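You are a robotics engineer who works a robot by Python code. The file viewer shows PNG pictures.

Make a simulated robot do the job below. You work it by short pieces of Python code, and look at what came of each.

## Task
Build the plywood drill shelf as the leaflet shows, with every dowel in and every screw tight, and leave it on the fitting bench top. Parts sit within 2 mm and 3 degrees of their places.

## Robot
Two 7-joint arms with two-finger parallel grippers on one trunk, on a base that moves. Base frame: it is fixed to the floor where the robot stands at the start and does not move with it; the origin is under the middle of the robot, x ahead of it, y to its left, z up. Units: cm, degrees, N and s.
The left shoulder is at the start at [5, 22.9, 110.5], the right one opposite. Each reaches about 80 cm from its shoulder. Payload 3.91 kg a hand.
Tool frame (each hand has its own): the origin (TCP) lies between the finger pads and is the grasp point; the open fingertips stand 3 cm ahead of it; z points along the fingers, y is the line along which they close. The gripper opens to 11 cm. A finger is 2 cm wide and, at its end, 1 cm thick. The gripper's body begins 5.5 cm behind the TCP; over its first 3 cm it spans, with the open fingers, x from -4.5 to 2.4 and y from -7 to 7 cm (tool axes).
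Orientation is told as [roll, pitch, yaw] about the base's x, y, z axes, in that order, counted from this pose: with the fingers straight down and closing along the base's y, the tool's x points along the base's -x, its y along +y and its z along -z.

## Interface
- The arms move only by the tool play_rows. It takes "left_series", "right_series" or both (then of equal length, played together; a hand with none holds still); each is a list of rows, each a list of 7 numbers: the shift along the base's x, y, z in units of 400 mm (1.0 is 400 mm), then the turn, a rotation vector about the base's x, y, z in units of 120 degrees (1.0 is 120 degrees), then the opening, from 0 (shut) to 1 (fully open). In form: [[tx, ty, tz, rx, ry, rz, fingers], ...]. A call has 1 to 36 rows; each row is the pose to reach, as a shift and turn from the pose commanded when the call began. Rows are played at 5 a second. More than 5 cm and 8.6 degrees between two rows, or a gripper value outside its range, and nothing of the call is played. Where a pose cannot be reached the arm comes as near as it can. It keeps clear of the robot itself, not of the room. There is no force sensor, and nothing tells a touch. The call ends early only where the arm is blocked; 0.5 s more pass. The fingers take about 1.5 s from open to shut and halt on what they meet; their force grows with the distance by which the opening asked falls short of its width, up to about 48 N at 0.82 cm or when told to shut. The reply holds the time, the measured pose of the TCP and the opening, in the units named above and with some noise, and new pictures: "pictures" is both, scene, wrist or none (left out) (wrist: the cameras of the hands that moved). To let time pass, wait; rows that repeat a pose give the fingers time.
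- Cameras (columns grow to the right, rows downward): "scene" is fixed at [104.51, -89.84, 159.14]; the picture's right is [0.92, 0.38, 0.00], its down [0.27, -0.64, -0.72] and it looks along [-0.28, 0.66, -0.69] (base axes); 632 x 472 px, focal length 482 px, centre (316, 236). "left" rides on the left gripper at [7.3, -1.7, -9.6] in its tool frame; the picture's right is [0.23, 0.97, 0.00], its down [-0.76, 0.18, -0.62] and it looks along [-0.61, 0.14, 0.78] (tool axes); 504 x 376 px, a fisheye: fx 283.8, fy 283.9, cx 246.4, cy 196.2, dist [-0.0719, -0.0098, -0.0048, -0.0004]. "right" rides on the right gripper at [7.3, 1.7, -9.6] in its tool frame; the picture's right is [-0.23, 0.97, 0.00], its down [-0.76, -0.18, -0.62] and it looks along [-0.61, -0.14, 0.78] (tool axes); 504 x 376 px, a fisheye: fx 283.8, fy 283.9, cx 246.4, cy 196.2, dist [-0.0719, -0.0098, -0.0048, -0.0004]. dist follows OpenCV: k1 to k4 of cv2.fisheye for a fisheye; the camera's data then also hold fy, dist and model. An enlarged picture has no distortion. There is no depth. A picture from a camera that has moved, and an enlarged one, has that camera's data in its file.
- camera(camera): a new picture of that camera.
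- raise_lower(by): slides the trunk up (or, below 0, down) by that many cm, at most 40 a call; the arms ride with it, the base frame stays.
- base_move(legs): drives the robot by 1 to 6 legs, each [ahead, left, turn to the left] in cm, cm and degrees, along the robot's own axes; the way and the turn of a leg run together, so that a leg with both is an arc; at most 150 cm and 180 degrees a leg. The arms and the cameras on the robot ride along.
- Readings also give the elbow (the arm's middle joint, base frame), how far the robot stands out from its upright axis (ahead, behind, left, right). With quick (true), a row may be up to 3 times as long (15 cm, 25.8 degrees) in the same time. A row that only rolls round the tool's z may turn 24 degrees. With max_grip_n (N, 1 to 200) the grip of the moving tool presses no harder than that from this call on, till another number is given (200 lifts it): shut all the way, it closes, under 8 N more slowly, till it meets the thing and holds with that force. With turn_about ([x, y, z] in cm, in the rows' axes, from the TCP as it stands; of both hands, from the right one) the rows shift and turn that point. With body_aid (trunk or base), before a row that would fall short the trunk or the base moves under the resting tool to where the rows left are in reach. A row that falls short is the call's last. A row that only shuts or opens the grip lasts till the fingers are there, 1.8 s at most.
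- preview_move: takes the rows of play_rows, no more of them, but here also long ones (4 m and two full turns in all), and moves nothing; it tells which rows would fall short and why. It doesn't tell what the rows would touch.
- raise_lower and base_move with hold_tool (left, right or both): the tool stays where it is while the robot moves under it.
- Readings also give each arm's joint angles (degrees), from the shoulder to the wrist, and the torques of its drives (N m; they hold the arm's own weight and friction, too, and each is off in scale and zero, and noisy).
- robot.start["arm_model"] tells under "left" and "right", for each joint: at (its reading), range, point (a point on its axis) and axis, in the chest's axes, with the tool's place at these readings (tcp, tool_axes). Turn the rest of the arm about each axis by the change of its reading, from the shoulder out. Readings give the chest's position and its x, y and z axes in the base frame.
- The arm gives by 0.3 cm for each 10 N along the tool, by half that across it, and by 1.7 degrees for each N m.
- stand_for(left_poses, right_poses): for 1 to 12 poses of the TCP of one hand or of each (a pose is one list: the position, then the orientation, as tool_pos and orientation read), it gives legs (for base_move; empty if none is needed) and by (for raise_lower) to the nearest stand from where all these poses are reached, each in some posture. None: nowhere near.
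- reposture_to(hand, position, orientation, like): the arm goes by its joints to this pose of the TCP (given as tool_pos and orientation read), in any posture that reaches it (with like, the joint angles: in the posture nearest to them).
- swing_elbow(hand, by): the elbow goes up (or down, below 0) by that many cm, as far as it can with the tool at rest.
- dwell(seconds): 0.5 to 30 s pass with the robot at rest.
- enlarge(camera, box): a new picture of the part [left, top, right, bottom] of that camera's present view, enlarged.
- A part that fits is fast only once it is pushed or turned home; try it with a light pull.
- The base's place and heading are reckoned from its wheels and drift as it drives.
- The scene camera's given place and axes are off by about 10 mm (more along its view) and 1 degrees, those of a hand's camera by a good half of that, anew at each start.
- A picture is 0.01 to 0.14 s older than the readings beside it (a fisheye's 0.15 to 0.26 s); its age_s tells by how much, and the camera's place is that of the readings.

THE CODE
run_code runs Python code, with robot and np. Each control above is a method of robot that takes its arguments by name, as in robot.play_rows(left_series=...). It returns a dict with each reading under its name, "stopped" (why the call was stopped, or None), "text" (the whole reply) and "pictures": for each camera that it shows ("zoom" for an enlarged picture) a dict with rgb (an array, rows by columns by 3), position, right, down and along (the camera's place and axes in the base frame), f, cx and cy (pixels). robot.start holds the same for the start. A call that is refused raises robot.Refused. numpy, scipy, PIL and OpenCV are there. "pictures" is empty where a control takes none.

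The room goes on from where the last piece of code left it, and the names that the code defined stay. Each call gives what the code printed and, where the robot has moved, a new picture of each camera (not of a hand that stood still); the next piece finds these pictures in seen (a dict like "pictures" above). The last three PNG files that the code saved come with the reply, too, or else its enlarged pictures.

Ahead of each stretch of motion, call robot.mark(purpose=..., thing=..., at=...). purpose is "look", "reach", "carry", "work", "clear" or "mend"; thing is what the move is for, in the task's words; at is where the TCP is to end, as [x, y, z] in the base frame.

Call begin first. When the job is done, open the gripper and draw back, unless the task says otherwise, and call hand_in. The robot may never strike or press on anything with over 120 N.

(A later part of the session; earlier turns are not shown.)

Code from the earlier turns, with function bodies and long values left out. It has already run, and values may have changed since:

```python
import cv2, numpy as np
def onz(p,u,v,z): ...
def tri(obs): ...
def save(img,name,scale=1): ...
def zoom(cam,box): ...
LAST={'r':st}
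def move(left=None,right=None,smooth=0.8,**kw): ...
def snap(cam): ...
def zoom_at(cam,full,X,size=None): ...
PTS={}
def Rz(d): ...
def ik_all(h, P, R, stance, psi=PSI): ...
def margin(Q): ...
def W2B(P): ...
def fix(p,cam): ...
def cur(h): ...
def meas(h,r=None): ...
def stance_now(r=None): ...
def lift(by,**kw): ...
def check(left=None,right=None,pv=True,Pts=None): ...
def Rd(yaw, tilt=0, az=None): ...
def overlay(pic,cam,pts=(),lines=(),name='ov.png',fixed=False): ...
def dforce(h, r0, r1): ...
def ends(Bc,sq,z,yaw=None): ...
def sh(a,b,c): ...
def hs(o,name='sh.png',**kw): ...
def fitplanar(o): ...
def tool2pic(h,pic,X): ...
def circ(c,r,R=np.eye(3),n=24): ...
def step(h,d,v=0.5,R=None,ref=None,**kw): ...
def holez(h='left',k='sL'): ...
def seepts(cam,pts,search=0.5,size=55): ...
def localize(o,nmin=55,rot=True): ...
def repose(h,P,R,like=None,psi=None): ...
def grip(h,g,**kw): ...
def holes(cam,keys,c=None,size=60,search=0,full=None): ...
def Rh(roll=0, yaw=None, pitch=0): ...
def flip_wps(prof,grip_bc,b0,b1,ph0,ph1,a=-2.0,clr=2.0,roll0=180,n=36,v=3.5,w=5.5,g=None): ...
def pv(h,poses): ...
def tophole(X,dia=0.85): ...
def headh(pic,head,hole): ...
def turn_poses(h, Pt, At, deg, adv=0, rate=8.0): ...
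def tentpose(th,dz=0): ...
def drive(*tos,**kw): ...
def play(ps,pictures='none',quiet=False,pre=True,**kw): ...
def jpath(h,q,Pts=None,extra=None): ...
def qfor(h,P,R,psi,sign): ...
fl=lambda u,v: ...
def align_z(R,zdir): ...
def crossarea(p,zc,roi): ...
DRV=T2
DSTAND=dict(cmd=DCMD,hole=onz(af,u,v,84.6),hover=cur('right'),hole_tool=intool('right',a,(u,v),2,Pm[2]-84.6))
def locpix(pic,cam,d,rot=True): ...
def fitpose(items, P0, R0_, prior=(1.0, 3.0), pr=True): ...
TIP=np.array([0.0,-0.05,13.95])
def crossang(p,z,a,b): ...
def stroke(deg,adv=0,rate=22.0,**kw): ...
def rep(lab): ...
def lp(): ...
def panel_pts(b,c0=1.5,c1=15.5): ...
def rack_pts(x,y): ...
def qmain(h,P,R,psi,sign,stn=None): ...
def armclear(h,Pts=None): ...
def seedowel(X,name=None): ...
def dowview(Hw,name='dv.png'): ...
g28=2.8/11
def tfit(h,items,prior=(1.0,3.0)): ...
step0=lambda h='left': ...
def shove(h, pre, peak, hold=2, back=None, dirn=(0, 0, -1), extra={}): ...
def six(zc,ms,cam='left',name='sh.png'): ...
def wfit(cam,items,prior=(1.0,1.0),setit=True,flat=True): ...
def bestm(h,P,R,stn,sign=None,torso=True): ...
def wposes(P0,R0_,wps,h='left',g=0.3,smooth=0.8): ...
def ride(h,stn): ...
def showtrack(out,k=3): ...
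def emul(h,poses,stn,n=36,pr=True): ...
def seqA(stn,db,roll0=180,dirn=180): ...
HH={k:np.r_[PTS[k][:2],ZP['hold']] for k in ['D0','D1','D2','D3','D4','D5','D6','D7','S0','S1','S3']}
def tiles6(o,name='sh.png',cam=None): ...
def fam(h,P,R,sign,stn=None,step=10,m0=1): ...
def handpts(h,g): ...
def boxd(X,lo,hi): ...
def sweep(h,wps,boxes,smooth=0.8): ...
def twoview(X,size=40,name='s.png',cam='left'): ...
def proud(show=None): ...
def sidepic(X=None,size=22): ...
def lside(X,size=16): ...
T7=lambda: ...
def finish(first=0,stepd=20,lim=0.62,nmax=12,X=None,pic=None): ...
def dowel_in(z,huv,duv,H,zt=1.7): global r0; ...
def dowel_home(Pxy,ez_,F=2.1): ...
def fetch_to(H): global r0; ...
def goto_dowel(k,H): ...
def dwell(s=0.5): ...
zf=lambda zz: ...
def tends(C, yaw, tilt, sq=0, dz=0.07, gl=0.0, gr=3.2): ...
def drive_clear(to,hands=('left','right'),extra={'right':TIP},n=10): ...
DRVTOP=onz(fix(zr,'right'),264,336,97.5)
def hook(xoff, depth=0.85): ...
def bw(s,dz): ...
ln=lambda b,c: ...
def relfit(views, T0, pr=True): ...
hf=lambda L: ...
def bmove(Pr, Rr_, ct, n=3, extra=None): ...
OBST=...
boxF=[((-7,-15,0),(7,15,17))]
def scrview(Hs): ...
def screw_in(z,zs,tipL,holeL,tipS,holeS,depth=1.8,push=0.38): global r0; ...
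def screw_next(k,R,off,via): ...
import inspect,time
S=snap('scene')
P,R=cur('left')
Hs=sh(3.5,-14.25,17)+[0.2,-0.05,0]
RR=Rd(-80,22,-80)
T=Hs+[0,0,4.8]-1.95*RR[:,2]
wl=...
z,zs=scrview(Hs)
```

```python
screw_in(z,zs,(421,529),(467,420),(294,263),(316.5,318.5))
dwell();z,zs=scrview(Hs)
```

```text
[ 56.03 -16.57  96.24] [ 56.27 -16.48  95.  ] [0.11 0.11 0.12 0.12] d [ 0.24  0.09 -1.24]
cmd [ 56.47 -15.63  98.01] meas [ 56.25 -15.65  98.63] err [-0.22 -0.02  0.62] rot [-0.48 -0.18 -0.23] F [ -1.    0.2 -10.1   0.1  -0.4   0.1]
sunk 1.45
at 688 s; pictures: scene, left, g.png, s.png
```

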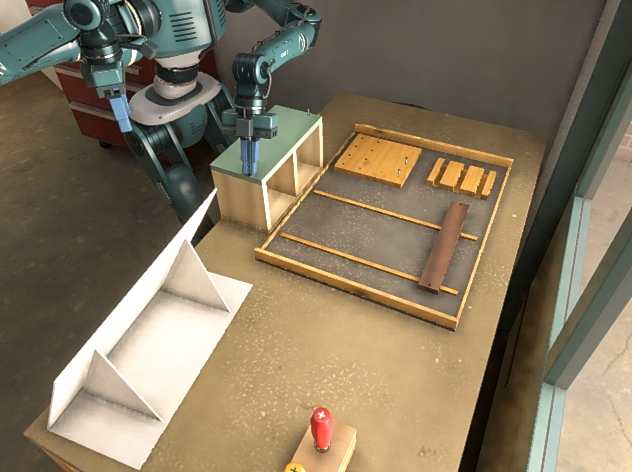

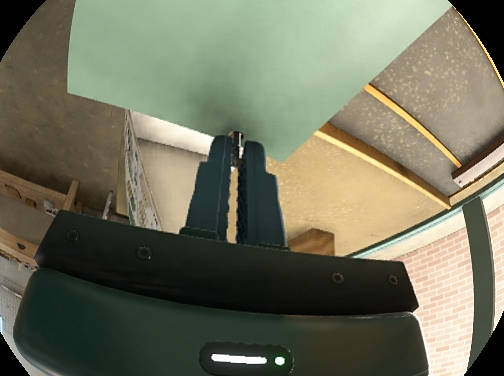

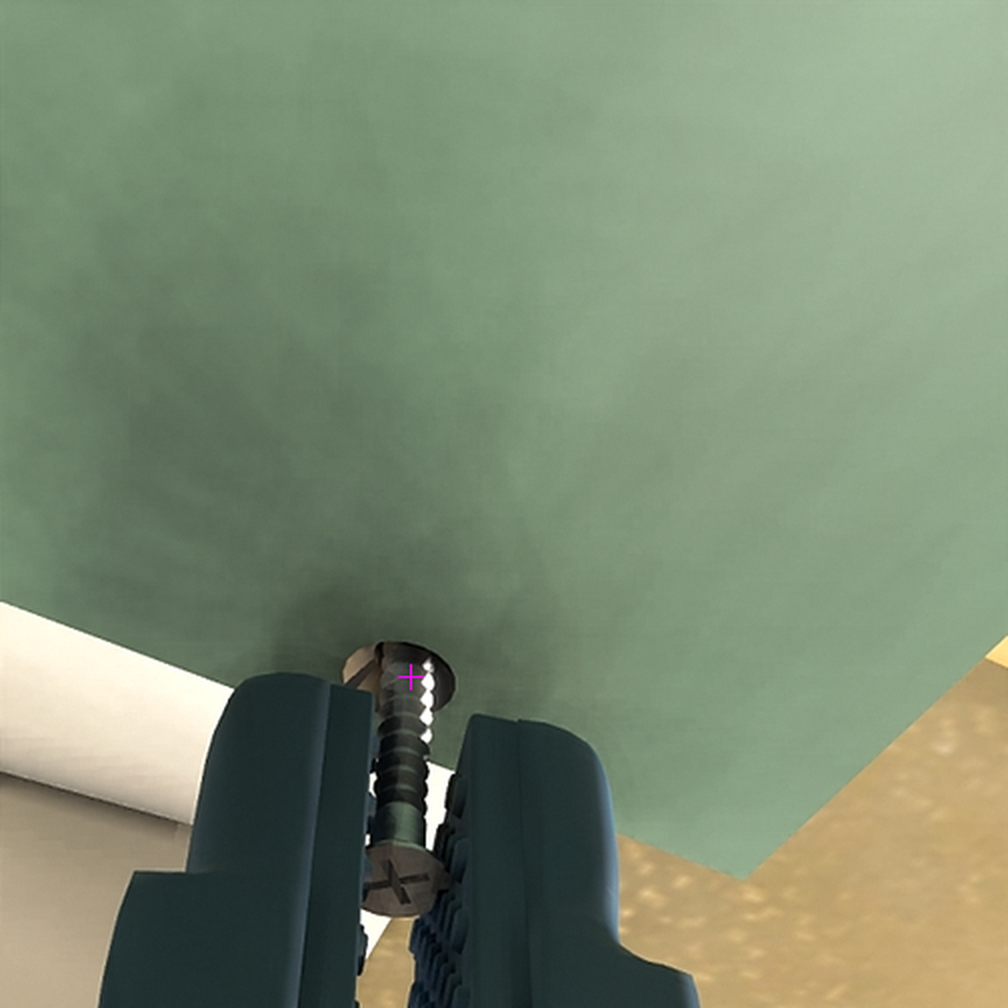

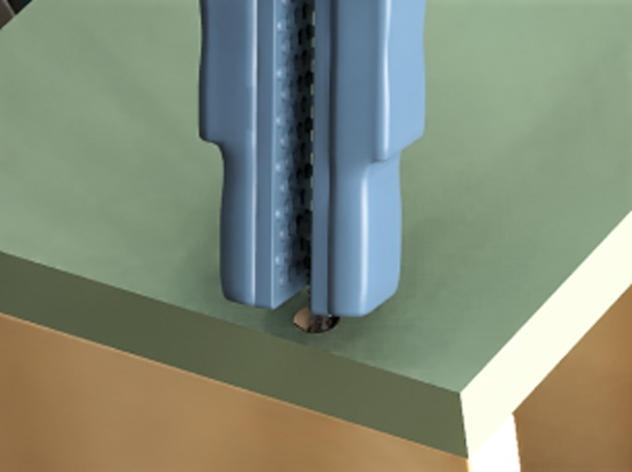

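```python
P,R=cur('left');robot.mark(purpose='work',thing='screw',at=W2B(P+[0,-0.18,0]).tolist())
move(left=[dict(P=P+[0.02,-0.18,0],v=0.3,n=2)],quiet=True);dwell();step0()
z,zs=scrview(Hs)
```

```text
cmd [ 56.49 -15.81  98.01] meas [ 56.25 -15.67  98.63] err [-0.23  0.14  0.62] rot [-0.28 -0.14 -0.13] F [ -1.3  -2.6 -12.4  -0.   -0.4   0.2]
at 689 s; pictures: scene, g.png, s.png
```

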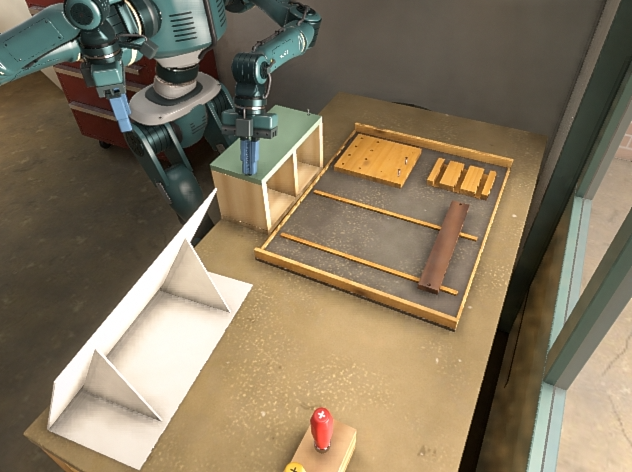

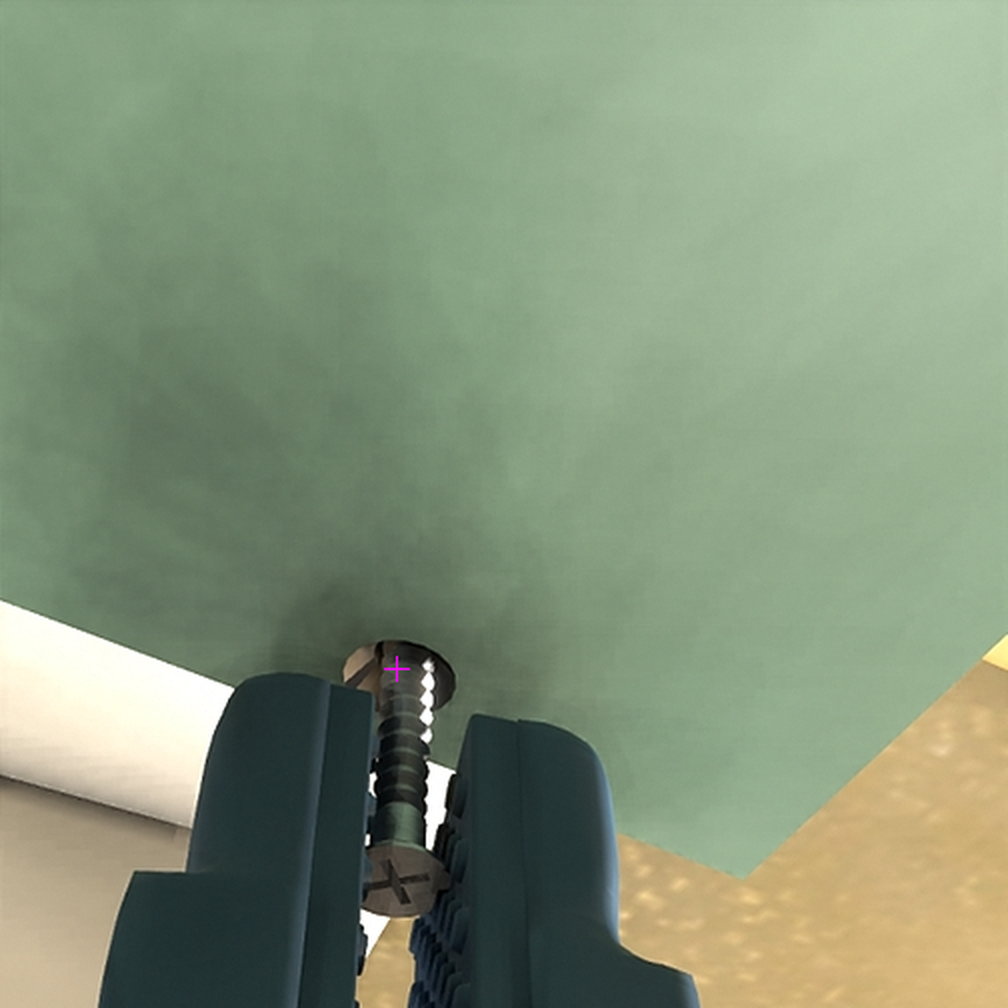

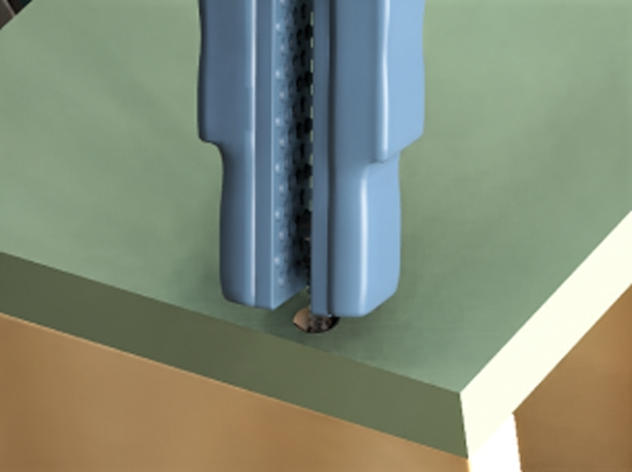

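```python
P,R=cur('left');Pm,_=meas('left')
stD=(12.0,-58,60,124)
print(stance_now(),OBST.shape if hasattr(OBST,'shape') else type(OBST))
# travel pose for the left hand, in the chest's frame
s0=stance_now();Q=Rz(s0[2]);c=np.array([s0[0],s0[1],0])
TL=c+Q@np.array([36,26,0])+[0,0,112]
print(TL)
wl=[dict(P=P+[-0.05,0.1,0.55],v=0.5),dict(g=g28,n=2),dict(P=P+[0,0.5,4.5],v=2),dict(P=[57,0,108],R=Rd(-60,15,-60)),dict(P=TL,R=Rd(-14,0))]
sweep('left',wl,boxF);check(left=wl)
```

```text
(np.float64(17.081297357319407), np.float64(16.387122332522942), np.float64(-13.766161452302388), np.float64(118.75999999999999)) (672, 3)
[ 58.23  33.07 112.  ]
sweep [0.1, 0.4, 0.6, 0.9, 1.9, 3.6, 5.2, 6.6, 7.9, 9.1, 10.1, 10.7, 11.1, 11.7, 12.4, 13.9, 16.2, 19.0, 21.6]
left n 19 min margin 4.1 min clear 15.4 max jump 8 end q [93.0, 63.0, -68.0, 121.0, 104.0, -110.0, 61.0] E [ 49.1  59.6 120.3] psi -102.0
every row is in reach
at 689 s; pictures: scene
```

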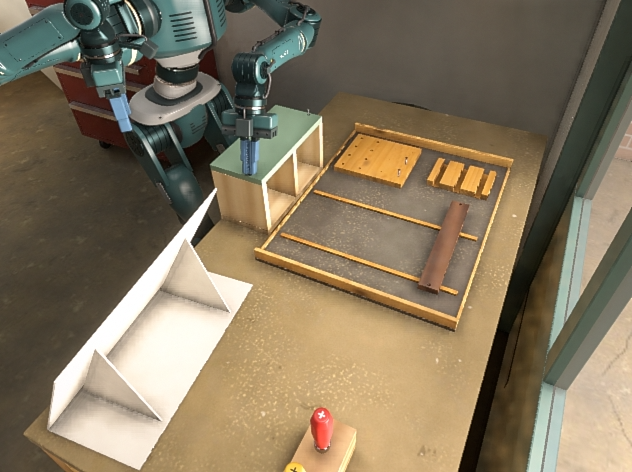

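```python
stA=(8,10,-12,121)
for pit in (0,15,25):
  for roll in (0,180):
    Rg=Rh(roll,None,pit);G=sh(-3,0,7.5)
    Q_,E_,ps_=ik_all('left',G,Rg,stA,np.arange(-180,180,3.))
    if len(Q_):
        m=margin(Q_);i=np.argmax(m);print(pit,roll,'best',m[i].round(1),Q_[i].round(),ps_[i],E_[i].round())
print(Rh(0,None,25))
```

```text
0 0 best 27.0 [ 26.   4. -85.  79. -64. -86. -78.] -141.0 [31. 29. 93.]
0 180 best 27.0 [ 26.   4. -85.  79. -64. -86. 102.] -141.0 [31. 29. 93.]
15 0 best 28.6 [ 26.   6. -80.  88. -49. -85. -89.] -144.0 [31. 30. 93.]
15 180 best 28.6 [ 26.   6. -80.  88. -49. -85.  91.] -144.0 [31. 30. 93.]
25 0 best 28.4 [ 25.   5. -75.  93. -39. -85. -97.] -147.0 [31. 30. 93.]
25 180 best 28.4 [ 25.   5. -75.  93. -39. -85.  83.] -147.0 [31. 30. 93.]
[[ 0.42 -0.07  0.9 ]
 [-0.03 -1.   -0.07]
 [ 0.91  0.   -0.42]]
at 689 s; pictures: none, as the robot has not moved
```

```python
TL=c+Q@np.array([44,16,0])+[0,0,109]
wl=[dict(P=P+[-0.05,0.1,0.55],v=0.5),dict(g=g28,n=2),dict(P=P+[0,0.5,4.5],v=2),dict(P=[58,0,107],R=Rd(-55,25,-55)),dict(P=TL,R=Rd(-14,40,-14))]
sweep('left',wl,boxF);check(left=wl)
robot.mark(purpose='clear',thing='screw',at=W2B(TL).tolist())
move(left=wl,smooth=0.5)
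S=snap('scene');Sf=fix(S,'scene')
ims=[]
for b in (14.25,-14.25):
    H=sh(3.5,b,17);zs=zoom_at('scene',Sf,H+[0,0,1],40);ims.append(overlay(zs,'scene',[H,H+[0,0,1.75]],name=None))
save(np.concatenate(ims,1),'s.png')
```

```text
sweep [0.1, 0.3, 0.6, 0.8, 1.9, 3.5, 5.0, 6.1, 7.2, 8.2, 9.0, 9.4, 9.8, 10.1, 10.4, 11.1, 12.5]
left n 17 min margin 8.5 min clear 15.4 max jump 10 end q [76.0, 47.0, -63.0, 133.0, 53.0, -100.0, 74.0] E [ 53.9  52.8 114. ] psi -106.0
every row is in reach
left [61.75, 18.12, 109.06] [-0.1, -40.1, -18.2] w 2.86 err [-0.08  0.18  0.06] [-0.1  -0.07 -0.13] q [80.7, 48.6, -69.4, 133.4, 54.7, -96.8, 76.3]
at 693 s; pictures: scene, left, s.png
```

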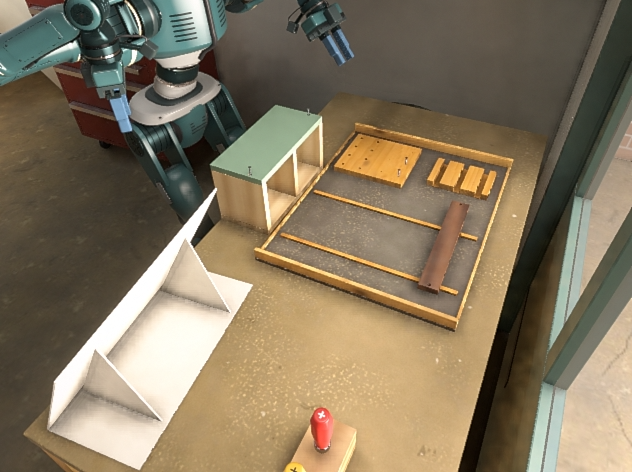

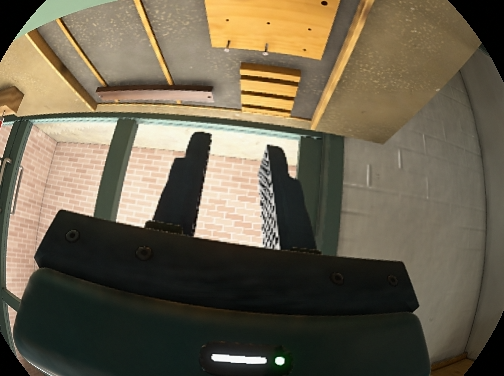

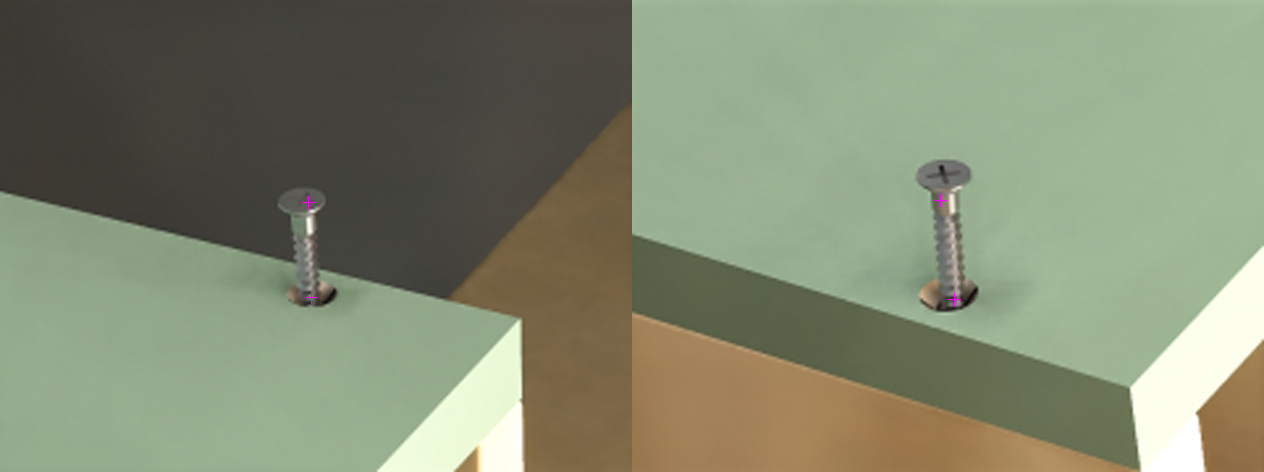

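```python
drive_clear(stD,extra={})
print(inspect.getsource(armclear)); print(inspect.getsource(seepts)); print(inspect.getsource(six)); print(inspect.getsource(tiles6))
print(list(PTS.keys()));print(DSTAND,DRVTOP,TIP)
P0,R0_=ride('right',stD);print(P0,R0_)
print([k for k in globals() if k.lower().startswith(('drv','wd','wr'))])
```

```text
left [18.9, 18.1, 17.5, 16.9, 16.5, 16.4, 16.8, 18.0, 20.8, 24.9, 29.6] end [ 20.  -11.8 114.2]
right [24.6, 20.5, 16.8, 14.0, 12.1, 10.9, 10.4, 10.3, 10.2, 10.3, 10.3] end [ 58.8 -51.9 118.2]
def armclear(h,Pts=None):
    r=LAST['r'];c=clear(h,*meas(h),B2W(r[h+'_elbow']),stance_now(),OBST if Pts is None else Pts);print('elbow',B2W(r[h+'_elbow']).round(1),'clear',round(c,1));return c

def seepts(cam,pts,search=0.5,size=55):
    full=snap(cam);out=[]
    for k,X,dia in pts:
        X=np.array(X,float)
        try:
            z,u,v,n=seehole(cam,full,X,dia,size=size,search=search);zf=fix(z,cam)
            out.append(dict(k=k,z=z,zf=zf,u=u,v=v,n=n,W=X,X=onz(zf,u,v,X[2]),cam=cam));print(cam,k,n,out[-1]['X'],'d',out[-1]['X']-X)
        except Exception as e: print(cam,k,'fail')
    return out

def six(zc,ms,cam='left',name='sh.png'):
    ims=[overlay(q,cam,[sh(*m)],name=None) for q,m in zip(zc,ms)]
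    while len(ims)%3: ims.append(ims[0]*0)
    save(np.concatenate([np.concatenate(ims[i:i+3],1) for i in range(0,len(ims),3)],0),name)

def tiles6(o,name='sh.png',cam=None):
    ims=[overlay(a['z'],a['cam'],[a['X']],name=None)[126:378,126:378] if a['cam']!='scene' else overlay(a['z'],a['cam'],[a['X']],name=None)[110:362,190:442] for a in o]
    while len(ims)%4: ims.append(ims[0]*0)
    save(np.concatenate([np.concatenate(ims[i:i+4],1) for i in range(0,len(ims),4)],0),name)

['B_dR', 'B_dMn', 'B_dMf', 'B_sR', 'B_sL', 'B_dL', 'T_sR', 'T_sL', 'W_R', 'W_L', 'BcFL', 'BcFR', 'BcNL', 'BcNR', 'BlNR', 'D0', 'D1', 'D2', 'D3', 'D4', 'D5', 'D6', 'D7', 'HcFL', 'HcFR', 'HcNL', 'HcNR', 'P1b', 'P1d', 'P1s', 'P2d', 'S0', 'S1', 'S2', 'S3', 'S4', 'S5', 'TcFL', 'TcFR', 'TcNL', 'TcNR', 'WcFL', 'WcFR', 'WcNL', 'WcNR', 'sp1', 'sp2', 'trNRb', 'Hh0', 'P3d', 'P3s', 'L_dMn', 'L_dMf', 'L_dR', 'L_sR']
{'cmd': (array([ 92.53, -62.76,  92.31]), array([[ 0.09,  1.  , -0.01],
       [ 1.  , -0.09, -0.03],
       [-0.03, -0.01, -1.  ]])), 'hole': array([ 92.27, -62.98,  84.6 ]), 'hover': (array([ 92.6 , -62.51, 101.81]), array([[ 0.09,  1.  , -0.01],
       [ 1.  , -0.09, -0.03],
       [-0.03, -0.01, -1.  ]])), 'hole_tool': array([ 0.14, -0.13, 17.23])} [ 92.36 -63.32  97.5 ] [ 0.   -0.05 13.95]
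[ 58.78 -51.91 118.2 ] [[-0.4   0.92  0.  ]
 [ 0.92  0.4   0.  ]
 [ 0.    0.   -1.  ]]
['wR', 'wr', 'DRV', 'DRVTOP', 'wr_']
at 693 s; pictures: none, as the robot has not moved
```

```python
robot.mark(purpose='reach',thing='red screwdriver',at=W2B([92.3,-63.2,92.1]).tolist())
lift(124-stance_now()[3]);r=drive(stD[:3]);print(r['stopped'],r['right_joint angles'])
Rg=Rd(-95);HV=np.array([92.3,-63.2,104.0])
wr=[dict(P=[80,-58,114],R=Rd(-85)),dict(P=HV,R=Rg,v=3)]
check(right=wr,Pts=OBST)
```

```text
None base [15.01, 16.62, -17.9] chest [15.15, 16.14, 123.77] t 694.4 out [46.6, 29.5, 51.5, 60.1]
left [61.83, 17.91, 114.04] [-0.1, -40.1, -18.4] w 2.86 err [0. 0. 0.] [0. 0. 0.] q [81.7, 48.6, -70.1, 133.2, 55.2, -96.5, 76.5]
right [30.85, -28.35, 118.22] [0.0, -0.2, -144.1] w 5.42 err [0. 0. 0.] [0. 0. 0.] q [107.7, 89.9, -78.1, 126.7, -71.2, 113.5, -13.2]
legs [[-36.4, -71.6, 73.8]]
None base [4.18, -58.33, 57.2] chest [4.4, -58.33, 123.9] t 701.0 out [46.6, 29.5, 51.5, 60.1]
left [14.62, -12.67, 114.17] [-0.1, -40.1, 56.8] w 2.86 err [0. 0. 0.] [0. 0. 0.] q [81.7, 48.6, -70.0, 133.1, 55.3, -96.6, 76.4]
right [51.35, -54.54, 118.37] [-0.1, -0.1, -68.9] w 5.42 err [0. 0. 0.] [0. 0. 0.] q [107.7, 89.9, -78.1, 126.6, -71.2, 113.5, -13.2]
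now [ 11.8 -58.8  59.4 123.9]
None [107.7, 89.9, -78.1, 126.6, -71.2, 113.5, -13.2]
right n 13 min margin 2.6 min clear 8.2 max jump 36 end q [51.0, 70.0, -21.0, 43.0, -122.0, 101.0, -64.0] E [ 64.  -72.3 118.3] psi 124.0
every row is in reach
at 701 s; pictures: scene, right, left
```

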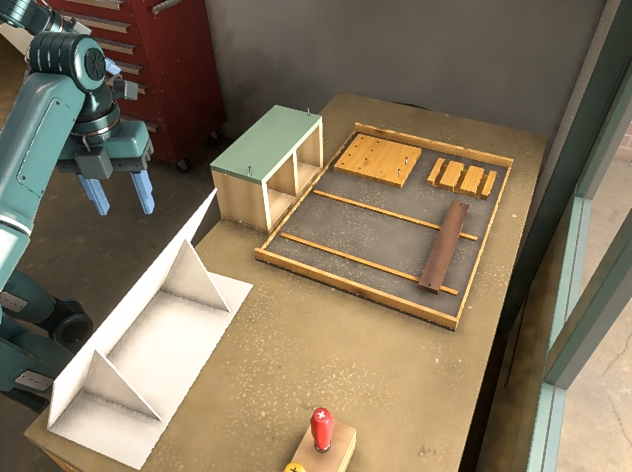

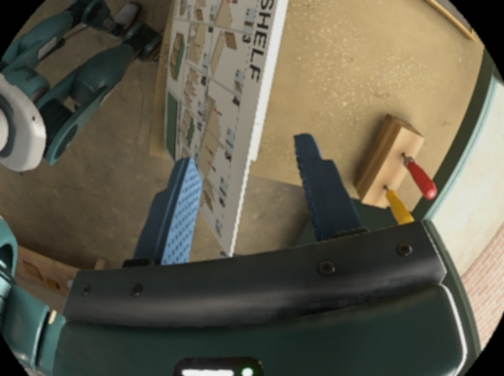

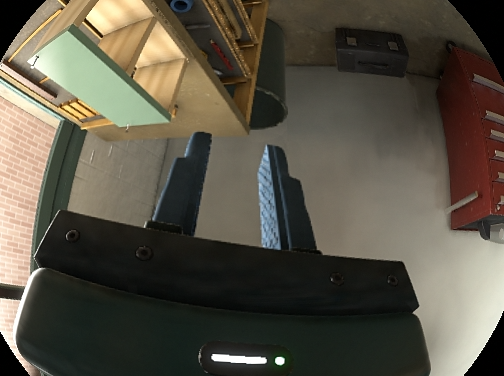

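```python
move(right=wr,smooth=0.7);dwell();armclear('right')
F=snap('right');Ff=fix(F,'right')
z=zoom_at('right',Ff,DRVTOP+[0,0,-4],130);save(overlay(z,'right',[DRVTOP,DSTAND['hole']],name=None),'g.png',2)
S=snap('scene');Sf=fix(S,'scene');zs=zoom_at('scene',Sf,DRVTOP+[0,0,3],130);save(overlay(zs,'scene',[DRVTOP,DSTAND['hole'],meas('right')[0]],name=None),'s.png',1.5)
```

```text
right [84.67, -65.85, 103.96] [0.0, -0.2, -97.2] w 5.42 err [ 0.05  0.03 -0.04] [-0.2   0.03  0.02] q [89.8, 77.0, -92.3, 41.7, -88.3, 88.4, -60.9]
elbow [ 64.  -73.4 123.6] clear 13.3
at 705 s; pictures: scene, right, g.png, s.png
```

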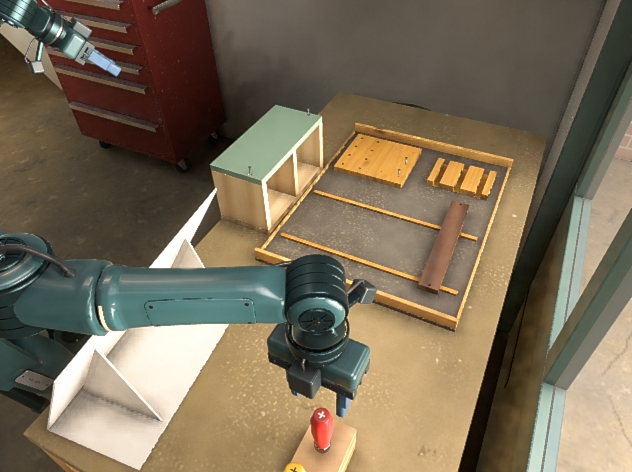

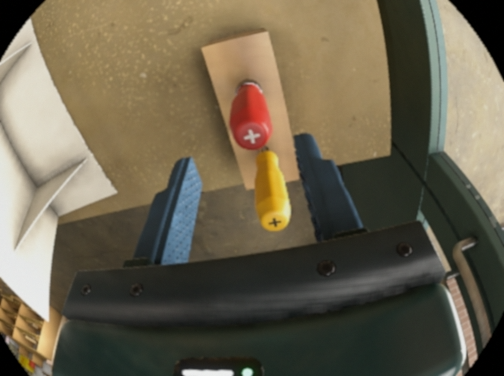

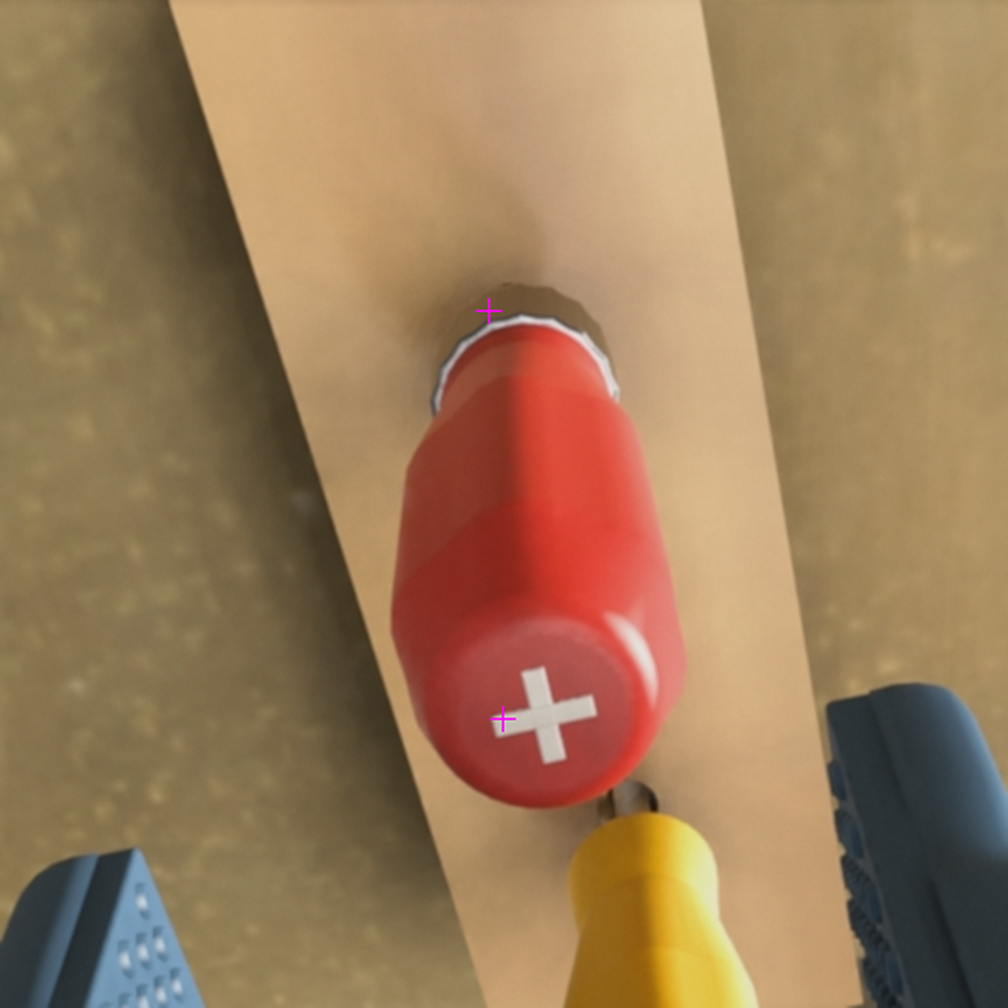

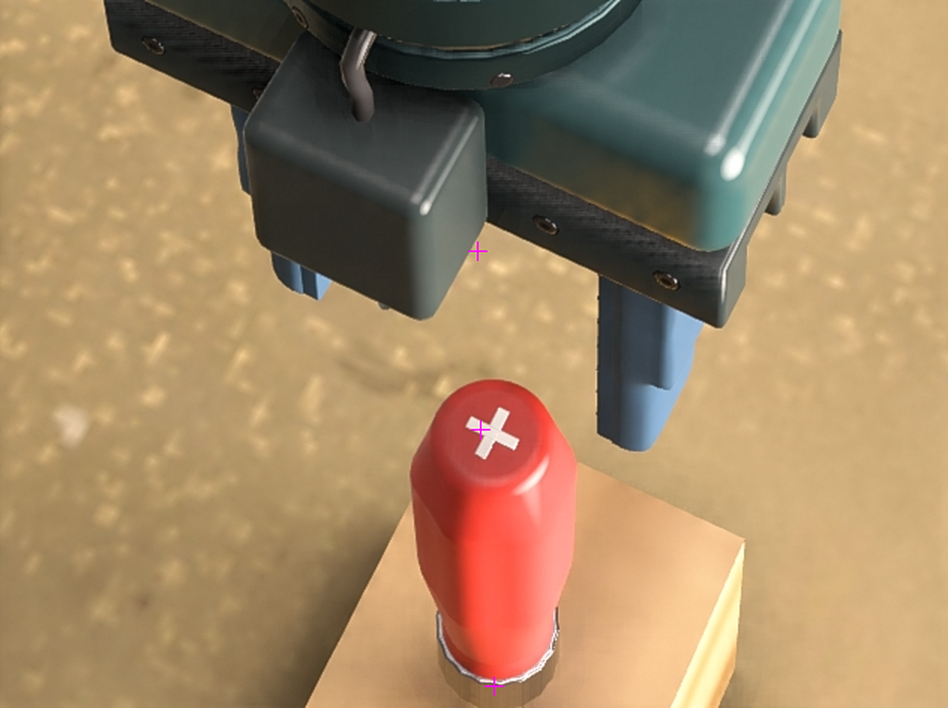

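```python
zf=fix(z,'right');sf=fix(zs,'scene')
tR=onz(zf,544/2,715/2,97.5);tS=onz(sf,492/1.5,432/1.5,97.5);d=tR-tS;print(tR,tS,d)
sf2=dict(sf);sf2['position']=np.array(sf['position'])+d
co,e=tri([(zf,526.5/2,405/2),(sf2,497.5/1.5,629/1.5)]);print('collar',co,e)
for zz in (86.0,86.5,87,87.5): print(zz,onz(zf,526.5/2,405/2,zz),onz(sf2,497.5/1.5,629/1.5,zz))
print(DRV, DSTAND['hole']+d)
```

```text
[ 92.75 -63.42  97.5 ] [ 92.58 -63.29  97.5 ] [ 0.17 -0.13  0.  ]
collar [ 92.7  -63.36  88.37] [0.01434592536369532, 0.014345925363698686]
86.0 [ 92.52 -64.08  86.  ] [ 92.29 -62.47  86.  ]
86.5 [ 92.56 -63.93  86.5 ] [ 92.37 -62.66  86.5 ]
87 [ 92.6  -63.77  87.  ] [ 92.46 -62.84  87.  ]
87.5 [ 92.64 -63.62  87.5 ] [ 92.54 -63.03  87.5 ]
[ 92.61 -62.63  97.62] [ 92.44 -63.11  84.6 ]
at 705 s; pictures: none, as the robot has not moved
```

```python
P,R=cur('right');Pm,Rm=meas('right');e=Pm-P
G=np.array([92.72,-63.38,92.2])-[e[0],e[1],0]
robot.mark(purpose='reach',thing='red screwdriver',at=W2B(G).tolist())
r0=LAST['r']
move(right=[dict(P=G+[0,0,8.5],v=2),dict(P=G,v=2)],smooth=0.5);dwell();step0('right')
F=snap('right');z=zoom('right',[170,90,340,260]);save(overlay(z,'right',[[92.7,-63.36,88.37],meas('right')[0]],name=None),'g.png',2)
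```

```text
right [85.07, -66.03, 92.11] [0.1, -0.1, -97.2] w 5.42 err [ 0.09  0.11 -0.09] [-0.11 -0.09  0.02] q [69.2, 68.9, -92.1, 28.4, -74.4, 73.4, -68.1]
cmd [ 92.67 -63.45  92.2 ] meas [ 92.78 -63.35  92.11] err [ 0.12  0.1  -0.09] rot [-0.21 -0.08  0.02] F [-5.1 -7.8  3.3  1.3 -0.9  0. ]
at 707 s; pictures: scene, right, g.png
```

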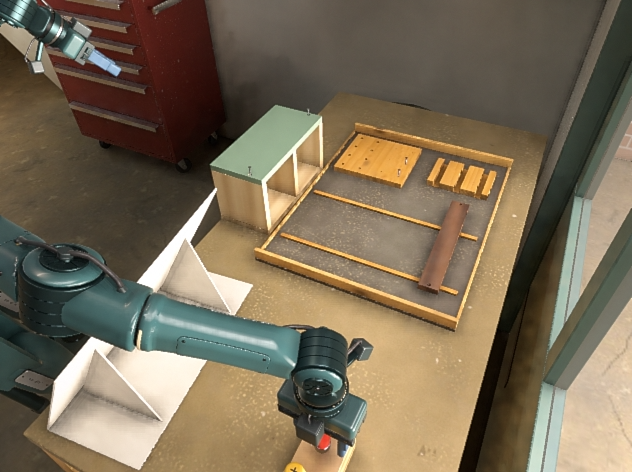

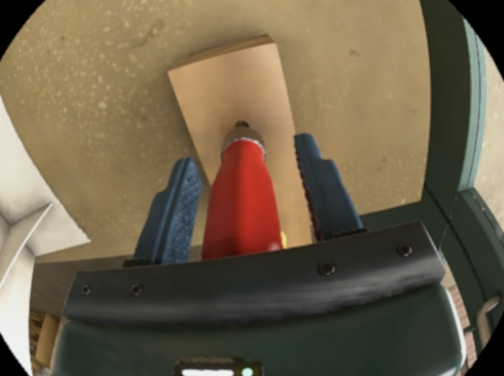

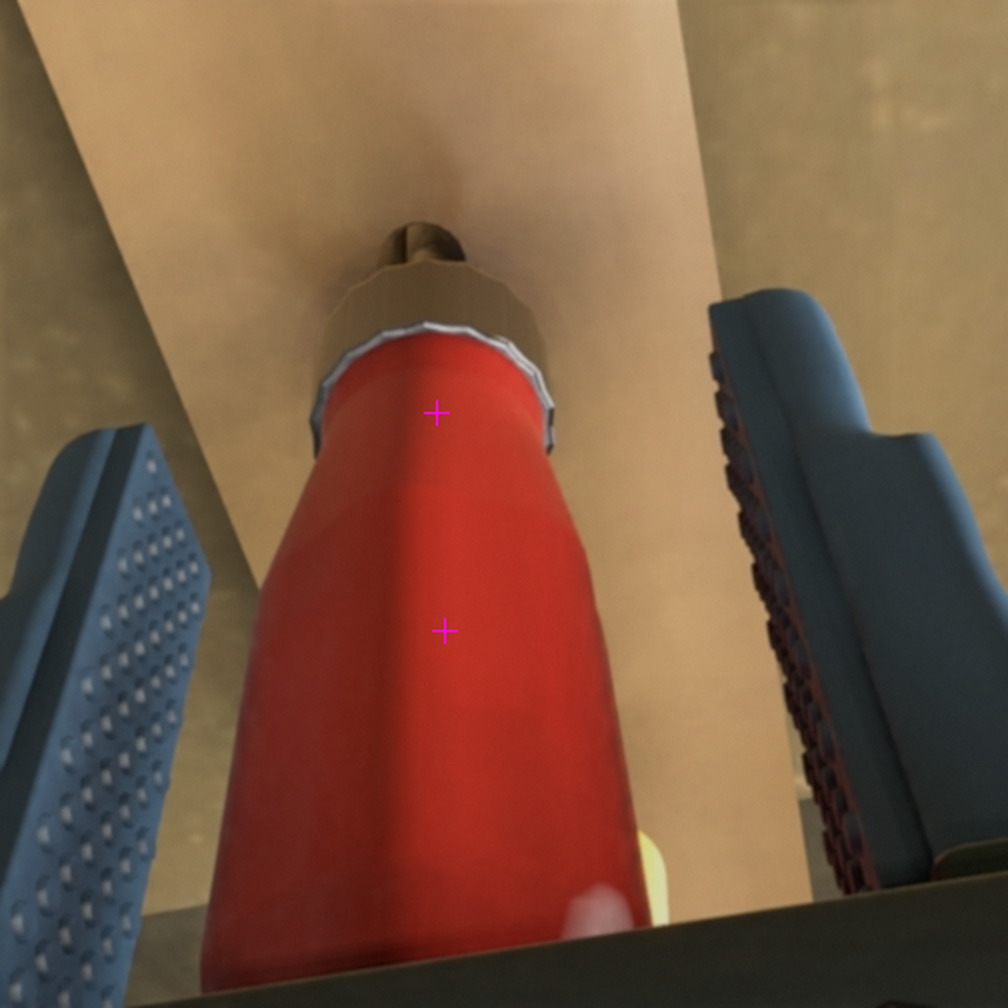

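```python
zf2=fix(z,'right')
X,e=tri([(zf,526.5/2,405/2),(zf2,433.5/2,428/2)]);print(X,e)
Pm,Rm=meas('right')
for zz in (88.1,88.37,88.6):
    a=onz(zf2,312/2,432/2,zz);b=onz(zf2,555/2,424/2,zz);c_=onz(zf2,428/2,322/2,zz);m=(a+b)/2;rad=np.linalg.norm(a-b)/2
    a1=onz(zf,432/2,408/2,zz);b1=onz(zf,621/2,402/2,zz);c1=onz(zf,524/2,315/2,zz);rad1=np.linalg.norm(a1-b1)/2
    print(zz,'rad',rad.round(3),rad1.round(3),'ctr',Rm.T@(m-Pm),'x from rim',(Rm.T@(c_-Pm))[0]-rad,(Rm.T@(c1-Pm))[0]-rad1)
h=onz(zf2,421/2,222/2,84.6);print('hole rim',Rm.T@(h-Pm))
```

```text
[ 92.77 -63.11  89.14] [0.01128258173998133, 0.011282581739960666]
88.1 rad 1.301 1.293 ctr [-0.34 -0.2   4.01] x from rim -0.41799467864313233 -0.21746070448986288
88.37 rad 1.276 1.28 ctr [-0.18 -0.16  3.74] x from rim -0.2632156307627751 -0.13228510089910772
88.6 rad 1.255 1.268 ctr [-0.05 -0.13  3.51] x from rim -0.13136681219803403 -0.05972810524773475
hole rim [ 0.51 -0.17  7.51]
at 707 s; pictures: none, as the robot has not moved
```

```python
P,R=cur('right')
move(right=[dict(P=P+[-0.08,0,0],g=0.36,n=2)],quiet=True);grip('right',0.0,max_grip_n=200)
DSTAND['cmd2']=cur('right');DSTAND['meas2']=meas('right');DSTAND['z2']=zoom('right',[170,90,340,260])
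s0=stance_now();Q=Rz(s0[2]);c=np.array([s0[0],s0[1],0]);TR=c+Q@np.array([42,-26,0])+[0,0,123.5];print(TR)
P,R=cur('right')
for yw in (38+72,-20,-60):
    wr=[dict(P=P+[0,0,8.5],v=2),dict(P=P+[-3,2,22],v=4),dict(P=[74,-48,123.5],R=Rd(-95+(yw+95)*0.5)),dict(P=TR,R=Rd(yw))]
    check(right=wr,Pts=OBST)
```

```text
right [85.06, -66.02, 92.11] [0.0, -0.2, -97.2] w 2.67 err [ 0.16  0.12 -0.09] [-0.2   0.03  0.02] q [69.2, 68.8, -92.1, 28.3, -74.4, 73.5, -68.2]
[ 55.51 -35.78 123.5 ]
right n 39 min margin -5.2 min clear 9.9 max jump 7 end q [104.0, 53.0, -73.0, 102.0, -75.0, 115.0, -177.0] E [ 64.2 -61.4 129.4] psi 102.0
right hand would fall short: row 35, 36 (row 35: joint 6, 7 at its end (1 is at the shoulder); short by 0.7 cm and 4.0 degrees; another posture of the arm reaches the last pose; with body_aid the robot looks for a place from which the rows are in reach)
right n 20 min margin 0.7 min clear 9.9 max jump 8 end q [122.0, 54.0, -97.0, 102.0, -67.0, 104.0, -51.0] E [ 63.2 -63.7 134.2] psi 88.0
every row is in reach
right n 20 min margin 0.7 min clear 9.9 max jump 8 end q [122.0, 54.0, -97.0, 102.0, -67.0, 104.0, -11.0] E [ 63.2 -63.7 134.2] psi 88.0
every row is in reach
at 708 s; pictures: scene, right, 1915_zoom.png
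```

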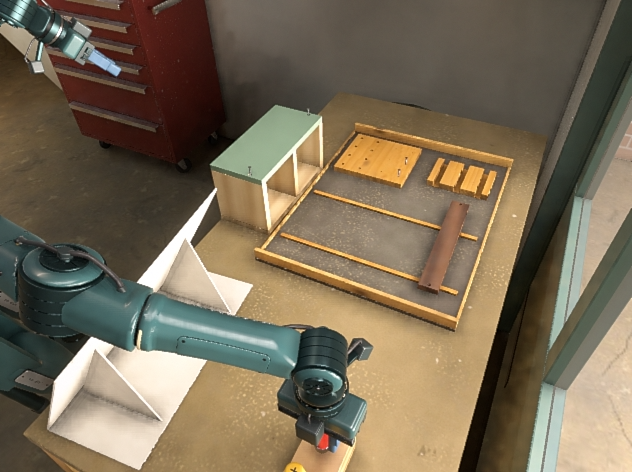

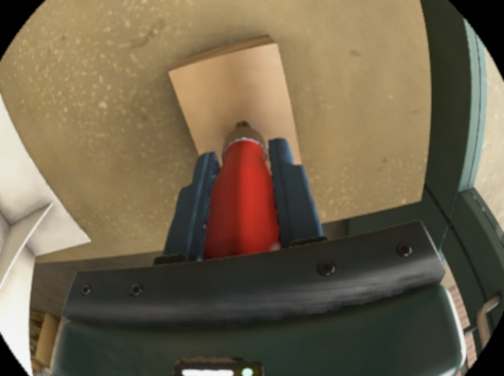

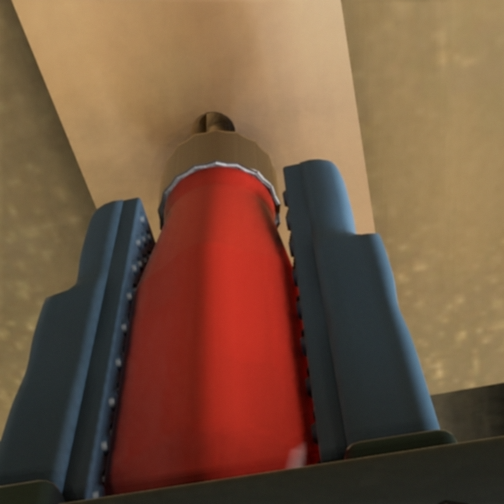

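```python
TR=c+Q@np.array([45,-26,0])+[0,0,123.0]
wr=[dict(P=P+[0,0,8.0],v=2),dict(P=P+[-3,2,21],v=4),dict(P=[75,-48,122.5],R=Rd(-45)),dict(P=TR,R=Rd(10))]
check(right=wr,Pts=OBST)
robot.mark(purpose='carry',thing='red screwdriver',at=W2B(TR).tolist())
move(right=wr,smooth=0.6);armclear('right')
stA=(8,10,-12,124)
drive_clear(stA)
print(ride('right',stA)[0],ride('left',stA)[0])
```

```text
right n 24 min margin 1.9 min clear 9.9 max jump 6 end q [121.0, 50.0, -99.0, 95.0, -69.0, 103.0, -85.0] E [ 62.8 -61.8 134.6] psi 86.0
every row is in reach
right [50.65, -34.42, 123.02] [-0.1, -0.3, 8.0] w 2.66 err [0.1  0.12 0.02] [-0.06 -0.31  0.22] q [113.4, 50.8, -88.9, 95.4, -73.1, 107.6, -83.3]
elbow [ 63.5 -60.9 132.5] clear 15.2
left [29.3, 25.3, 22.0, 19.5, 17.5, 16.8, 16.5, 16.4, 16.5, 16.7, 16.9] end [ 54.2  16.6 114.2]
right [4.7, 4.2, 4.7, 5.3, 5.5, 5.4, 5.4, 6.0, 7.9, 11.2, 15.4] end [ 46.6 -24.8 123.1]
[ 46.58 -24.77 123.07] [ 54.19  16.6  114.24]
at 713 s; pictures: scene, right
```

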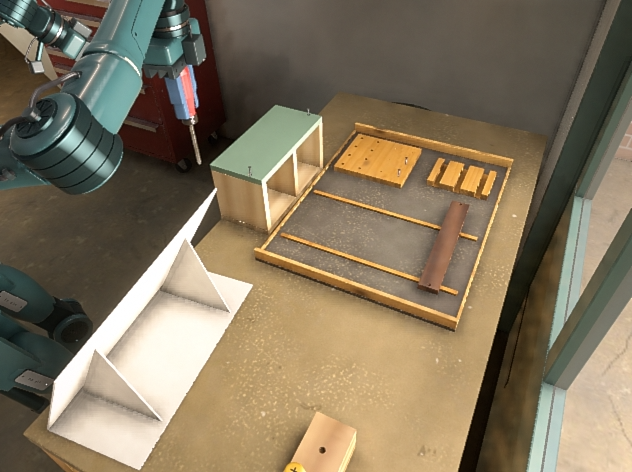

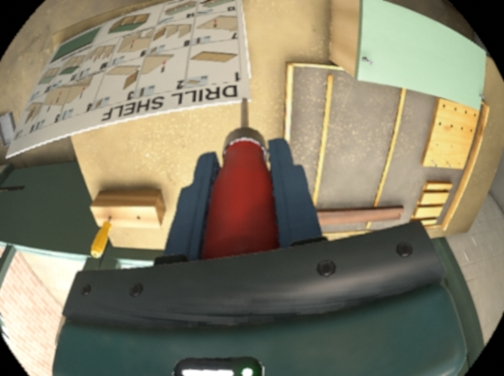

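```python
for stn in [(8,10,-12,124),(8,10,-12,121),(8,12,-12,124),(10,12,-8,124)]:
    o=[]
    for b in (-14.25,14.25):
        for dz in (3.3,-0.5):
            m,q=bestm('right',sh(3.5,b,17+13.95+dz),Rd(-90),stn,sign=1);o.append(round(float(m)))
    m,q=bestm('left',sh(-3,0,8),Rh(180,None,15),stn,sign=-1);print(stn,o,round(m),q.round())
r=drive(stA[:3]);print(r['stopped'])
```

```text
(8, 10, -12, 124) [32, 35, 10, 10] 25 [ 34.   5. -92.  83. -40. -90. 102.]
(8, 10, -12, 121) [31, 33, 9, 10] 24 [ 32.   6. -87.  89. -43. -90.  95.]
(8, 12, -12, 124) [32, 34, 14, 14] 25 [ 35.   2. -92.  79. -39. -89. 102.]
(10, 12, -8, 124) [31, 33, 23, 23] 21 [  38.   -2. -100.   78.  -35.  -92.  105.]
legs [[25.9, 68.8, -71.3]]
None base [3.68, 10.51, -16.7] chest [3.68, 10.69, 123.89] t 719.7 out [50.9, 29.5, 51.6, 51.9]
left [50.55, 13.33, 114.07] [0.0, -40.0, -17.4] w 2.86 err [0. 0. 0.] [0. 0. 0.] q [81.5, 48.6, -70.1, 133.2, 55.0, -96.5, 76.4]
right [39.25, -27.4, 122.86] [-0.1, -0.3, -66.3] w 2.66 err [0. 0. 0.] [0. 0. 0.] q [113.4, 50.9, -88.9, 95.4, -73.2, 107.6, -83.3]
now [  8.4  10.2 -12.6 123.9]
None
at 720 s; pictures: scene, right, left
```

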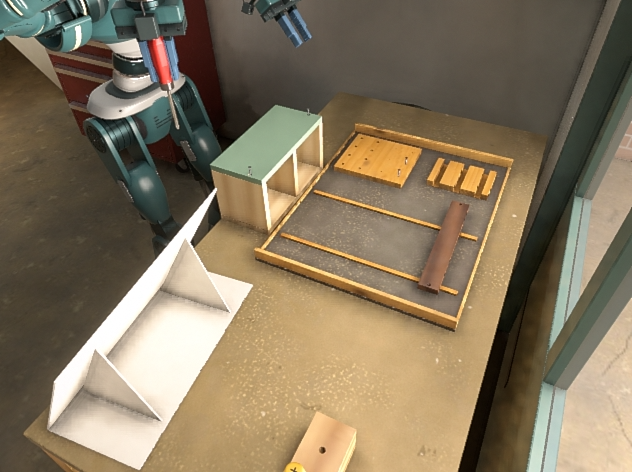

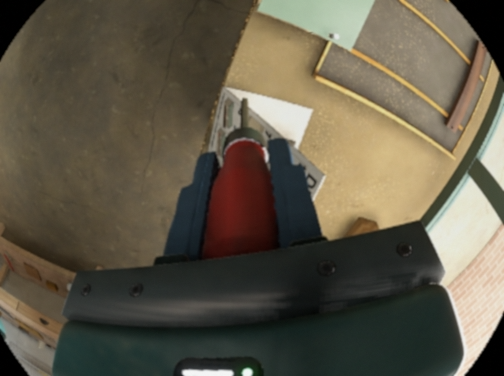

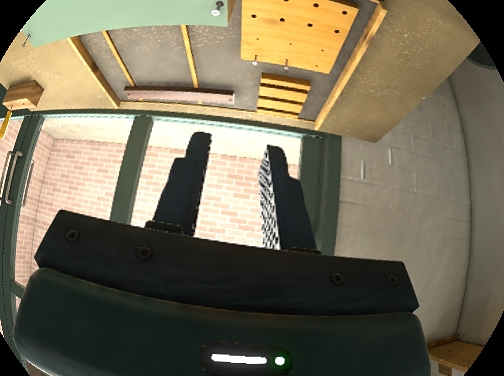

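```python
print({k:np.round(v,2).tolist() for k,v in HH.items()})
o=seepts('left',[(k,HH[k],0.85) for k in HH if k.startswith('D')],search=1.2,size=50)
tiles6(o)
F=snap('left');Ff=fix(F,'left');F2=snap('right');Ff2=fix(F2,'right')
ims=[]
for cam,ff,b in (('left',Ff,14.25),('right',Ff2,-14.25)):
    H=sh(3.5,b,17);q=zoom_at(cam,ff,H,60);ims.append(overlay(q,cam,[H,sh(7,np.sign(b)*15,17)],name=None));globals()['q_'+cam]=q
save(np.concatenate(ims,1),'g.png',1.5)
```

```text
{'D0': [67.32, 13.76, 80.31], 'D1': [67.62, 18.51, 80.31], 'D2': [67.94, 23.16, 80.31], 'D3': [68.25, 27.84, 80.31], 'D4': [72.31, 13.48, 80.31], 'D5': [72.62, 18.19, 80.31], 'D6': [72.93, 22.83, 80.31], 'D7': [73.22, 27.53, 80.31], 'S0': [78.37, 14.08, 80.31], 'S1': [78.61, 20.13, 80.31], 'S3': [83.35, 13.75, 80.31]}
left D0 72 [73.88 12.05 80.31] d [ 6.56 -1.71  0.  ]
left D1 72 [69.25 17.18 80.31] d [ 1.63 -1.33  0.  ]
left D2 fail
left D3 fail
left D4 72 [73.88 12.04 80.31] d [ 1.57 -1.44  0.  ]
left D5 72 [74.28 16.76 80.31] d [ 1.66 -1.43  0.  ]
left D6 72 [74.67 21.47 80.31] d [ 1.74 -1.37  0.  ]
left D7 fail
at 720 s; pictures: sh.png, g.png
```

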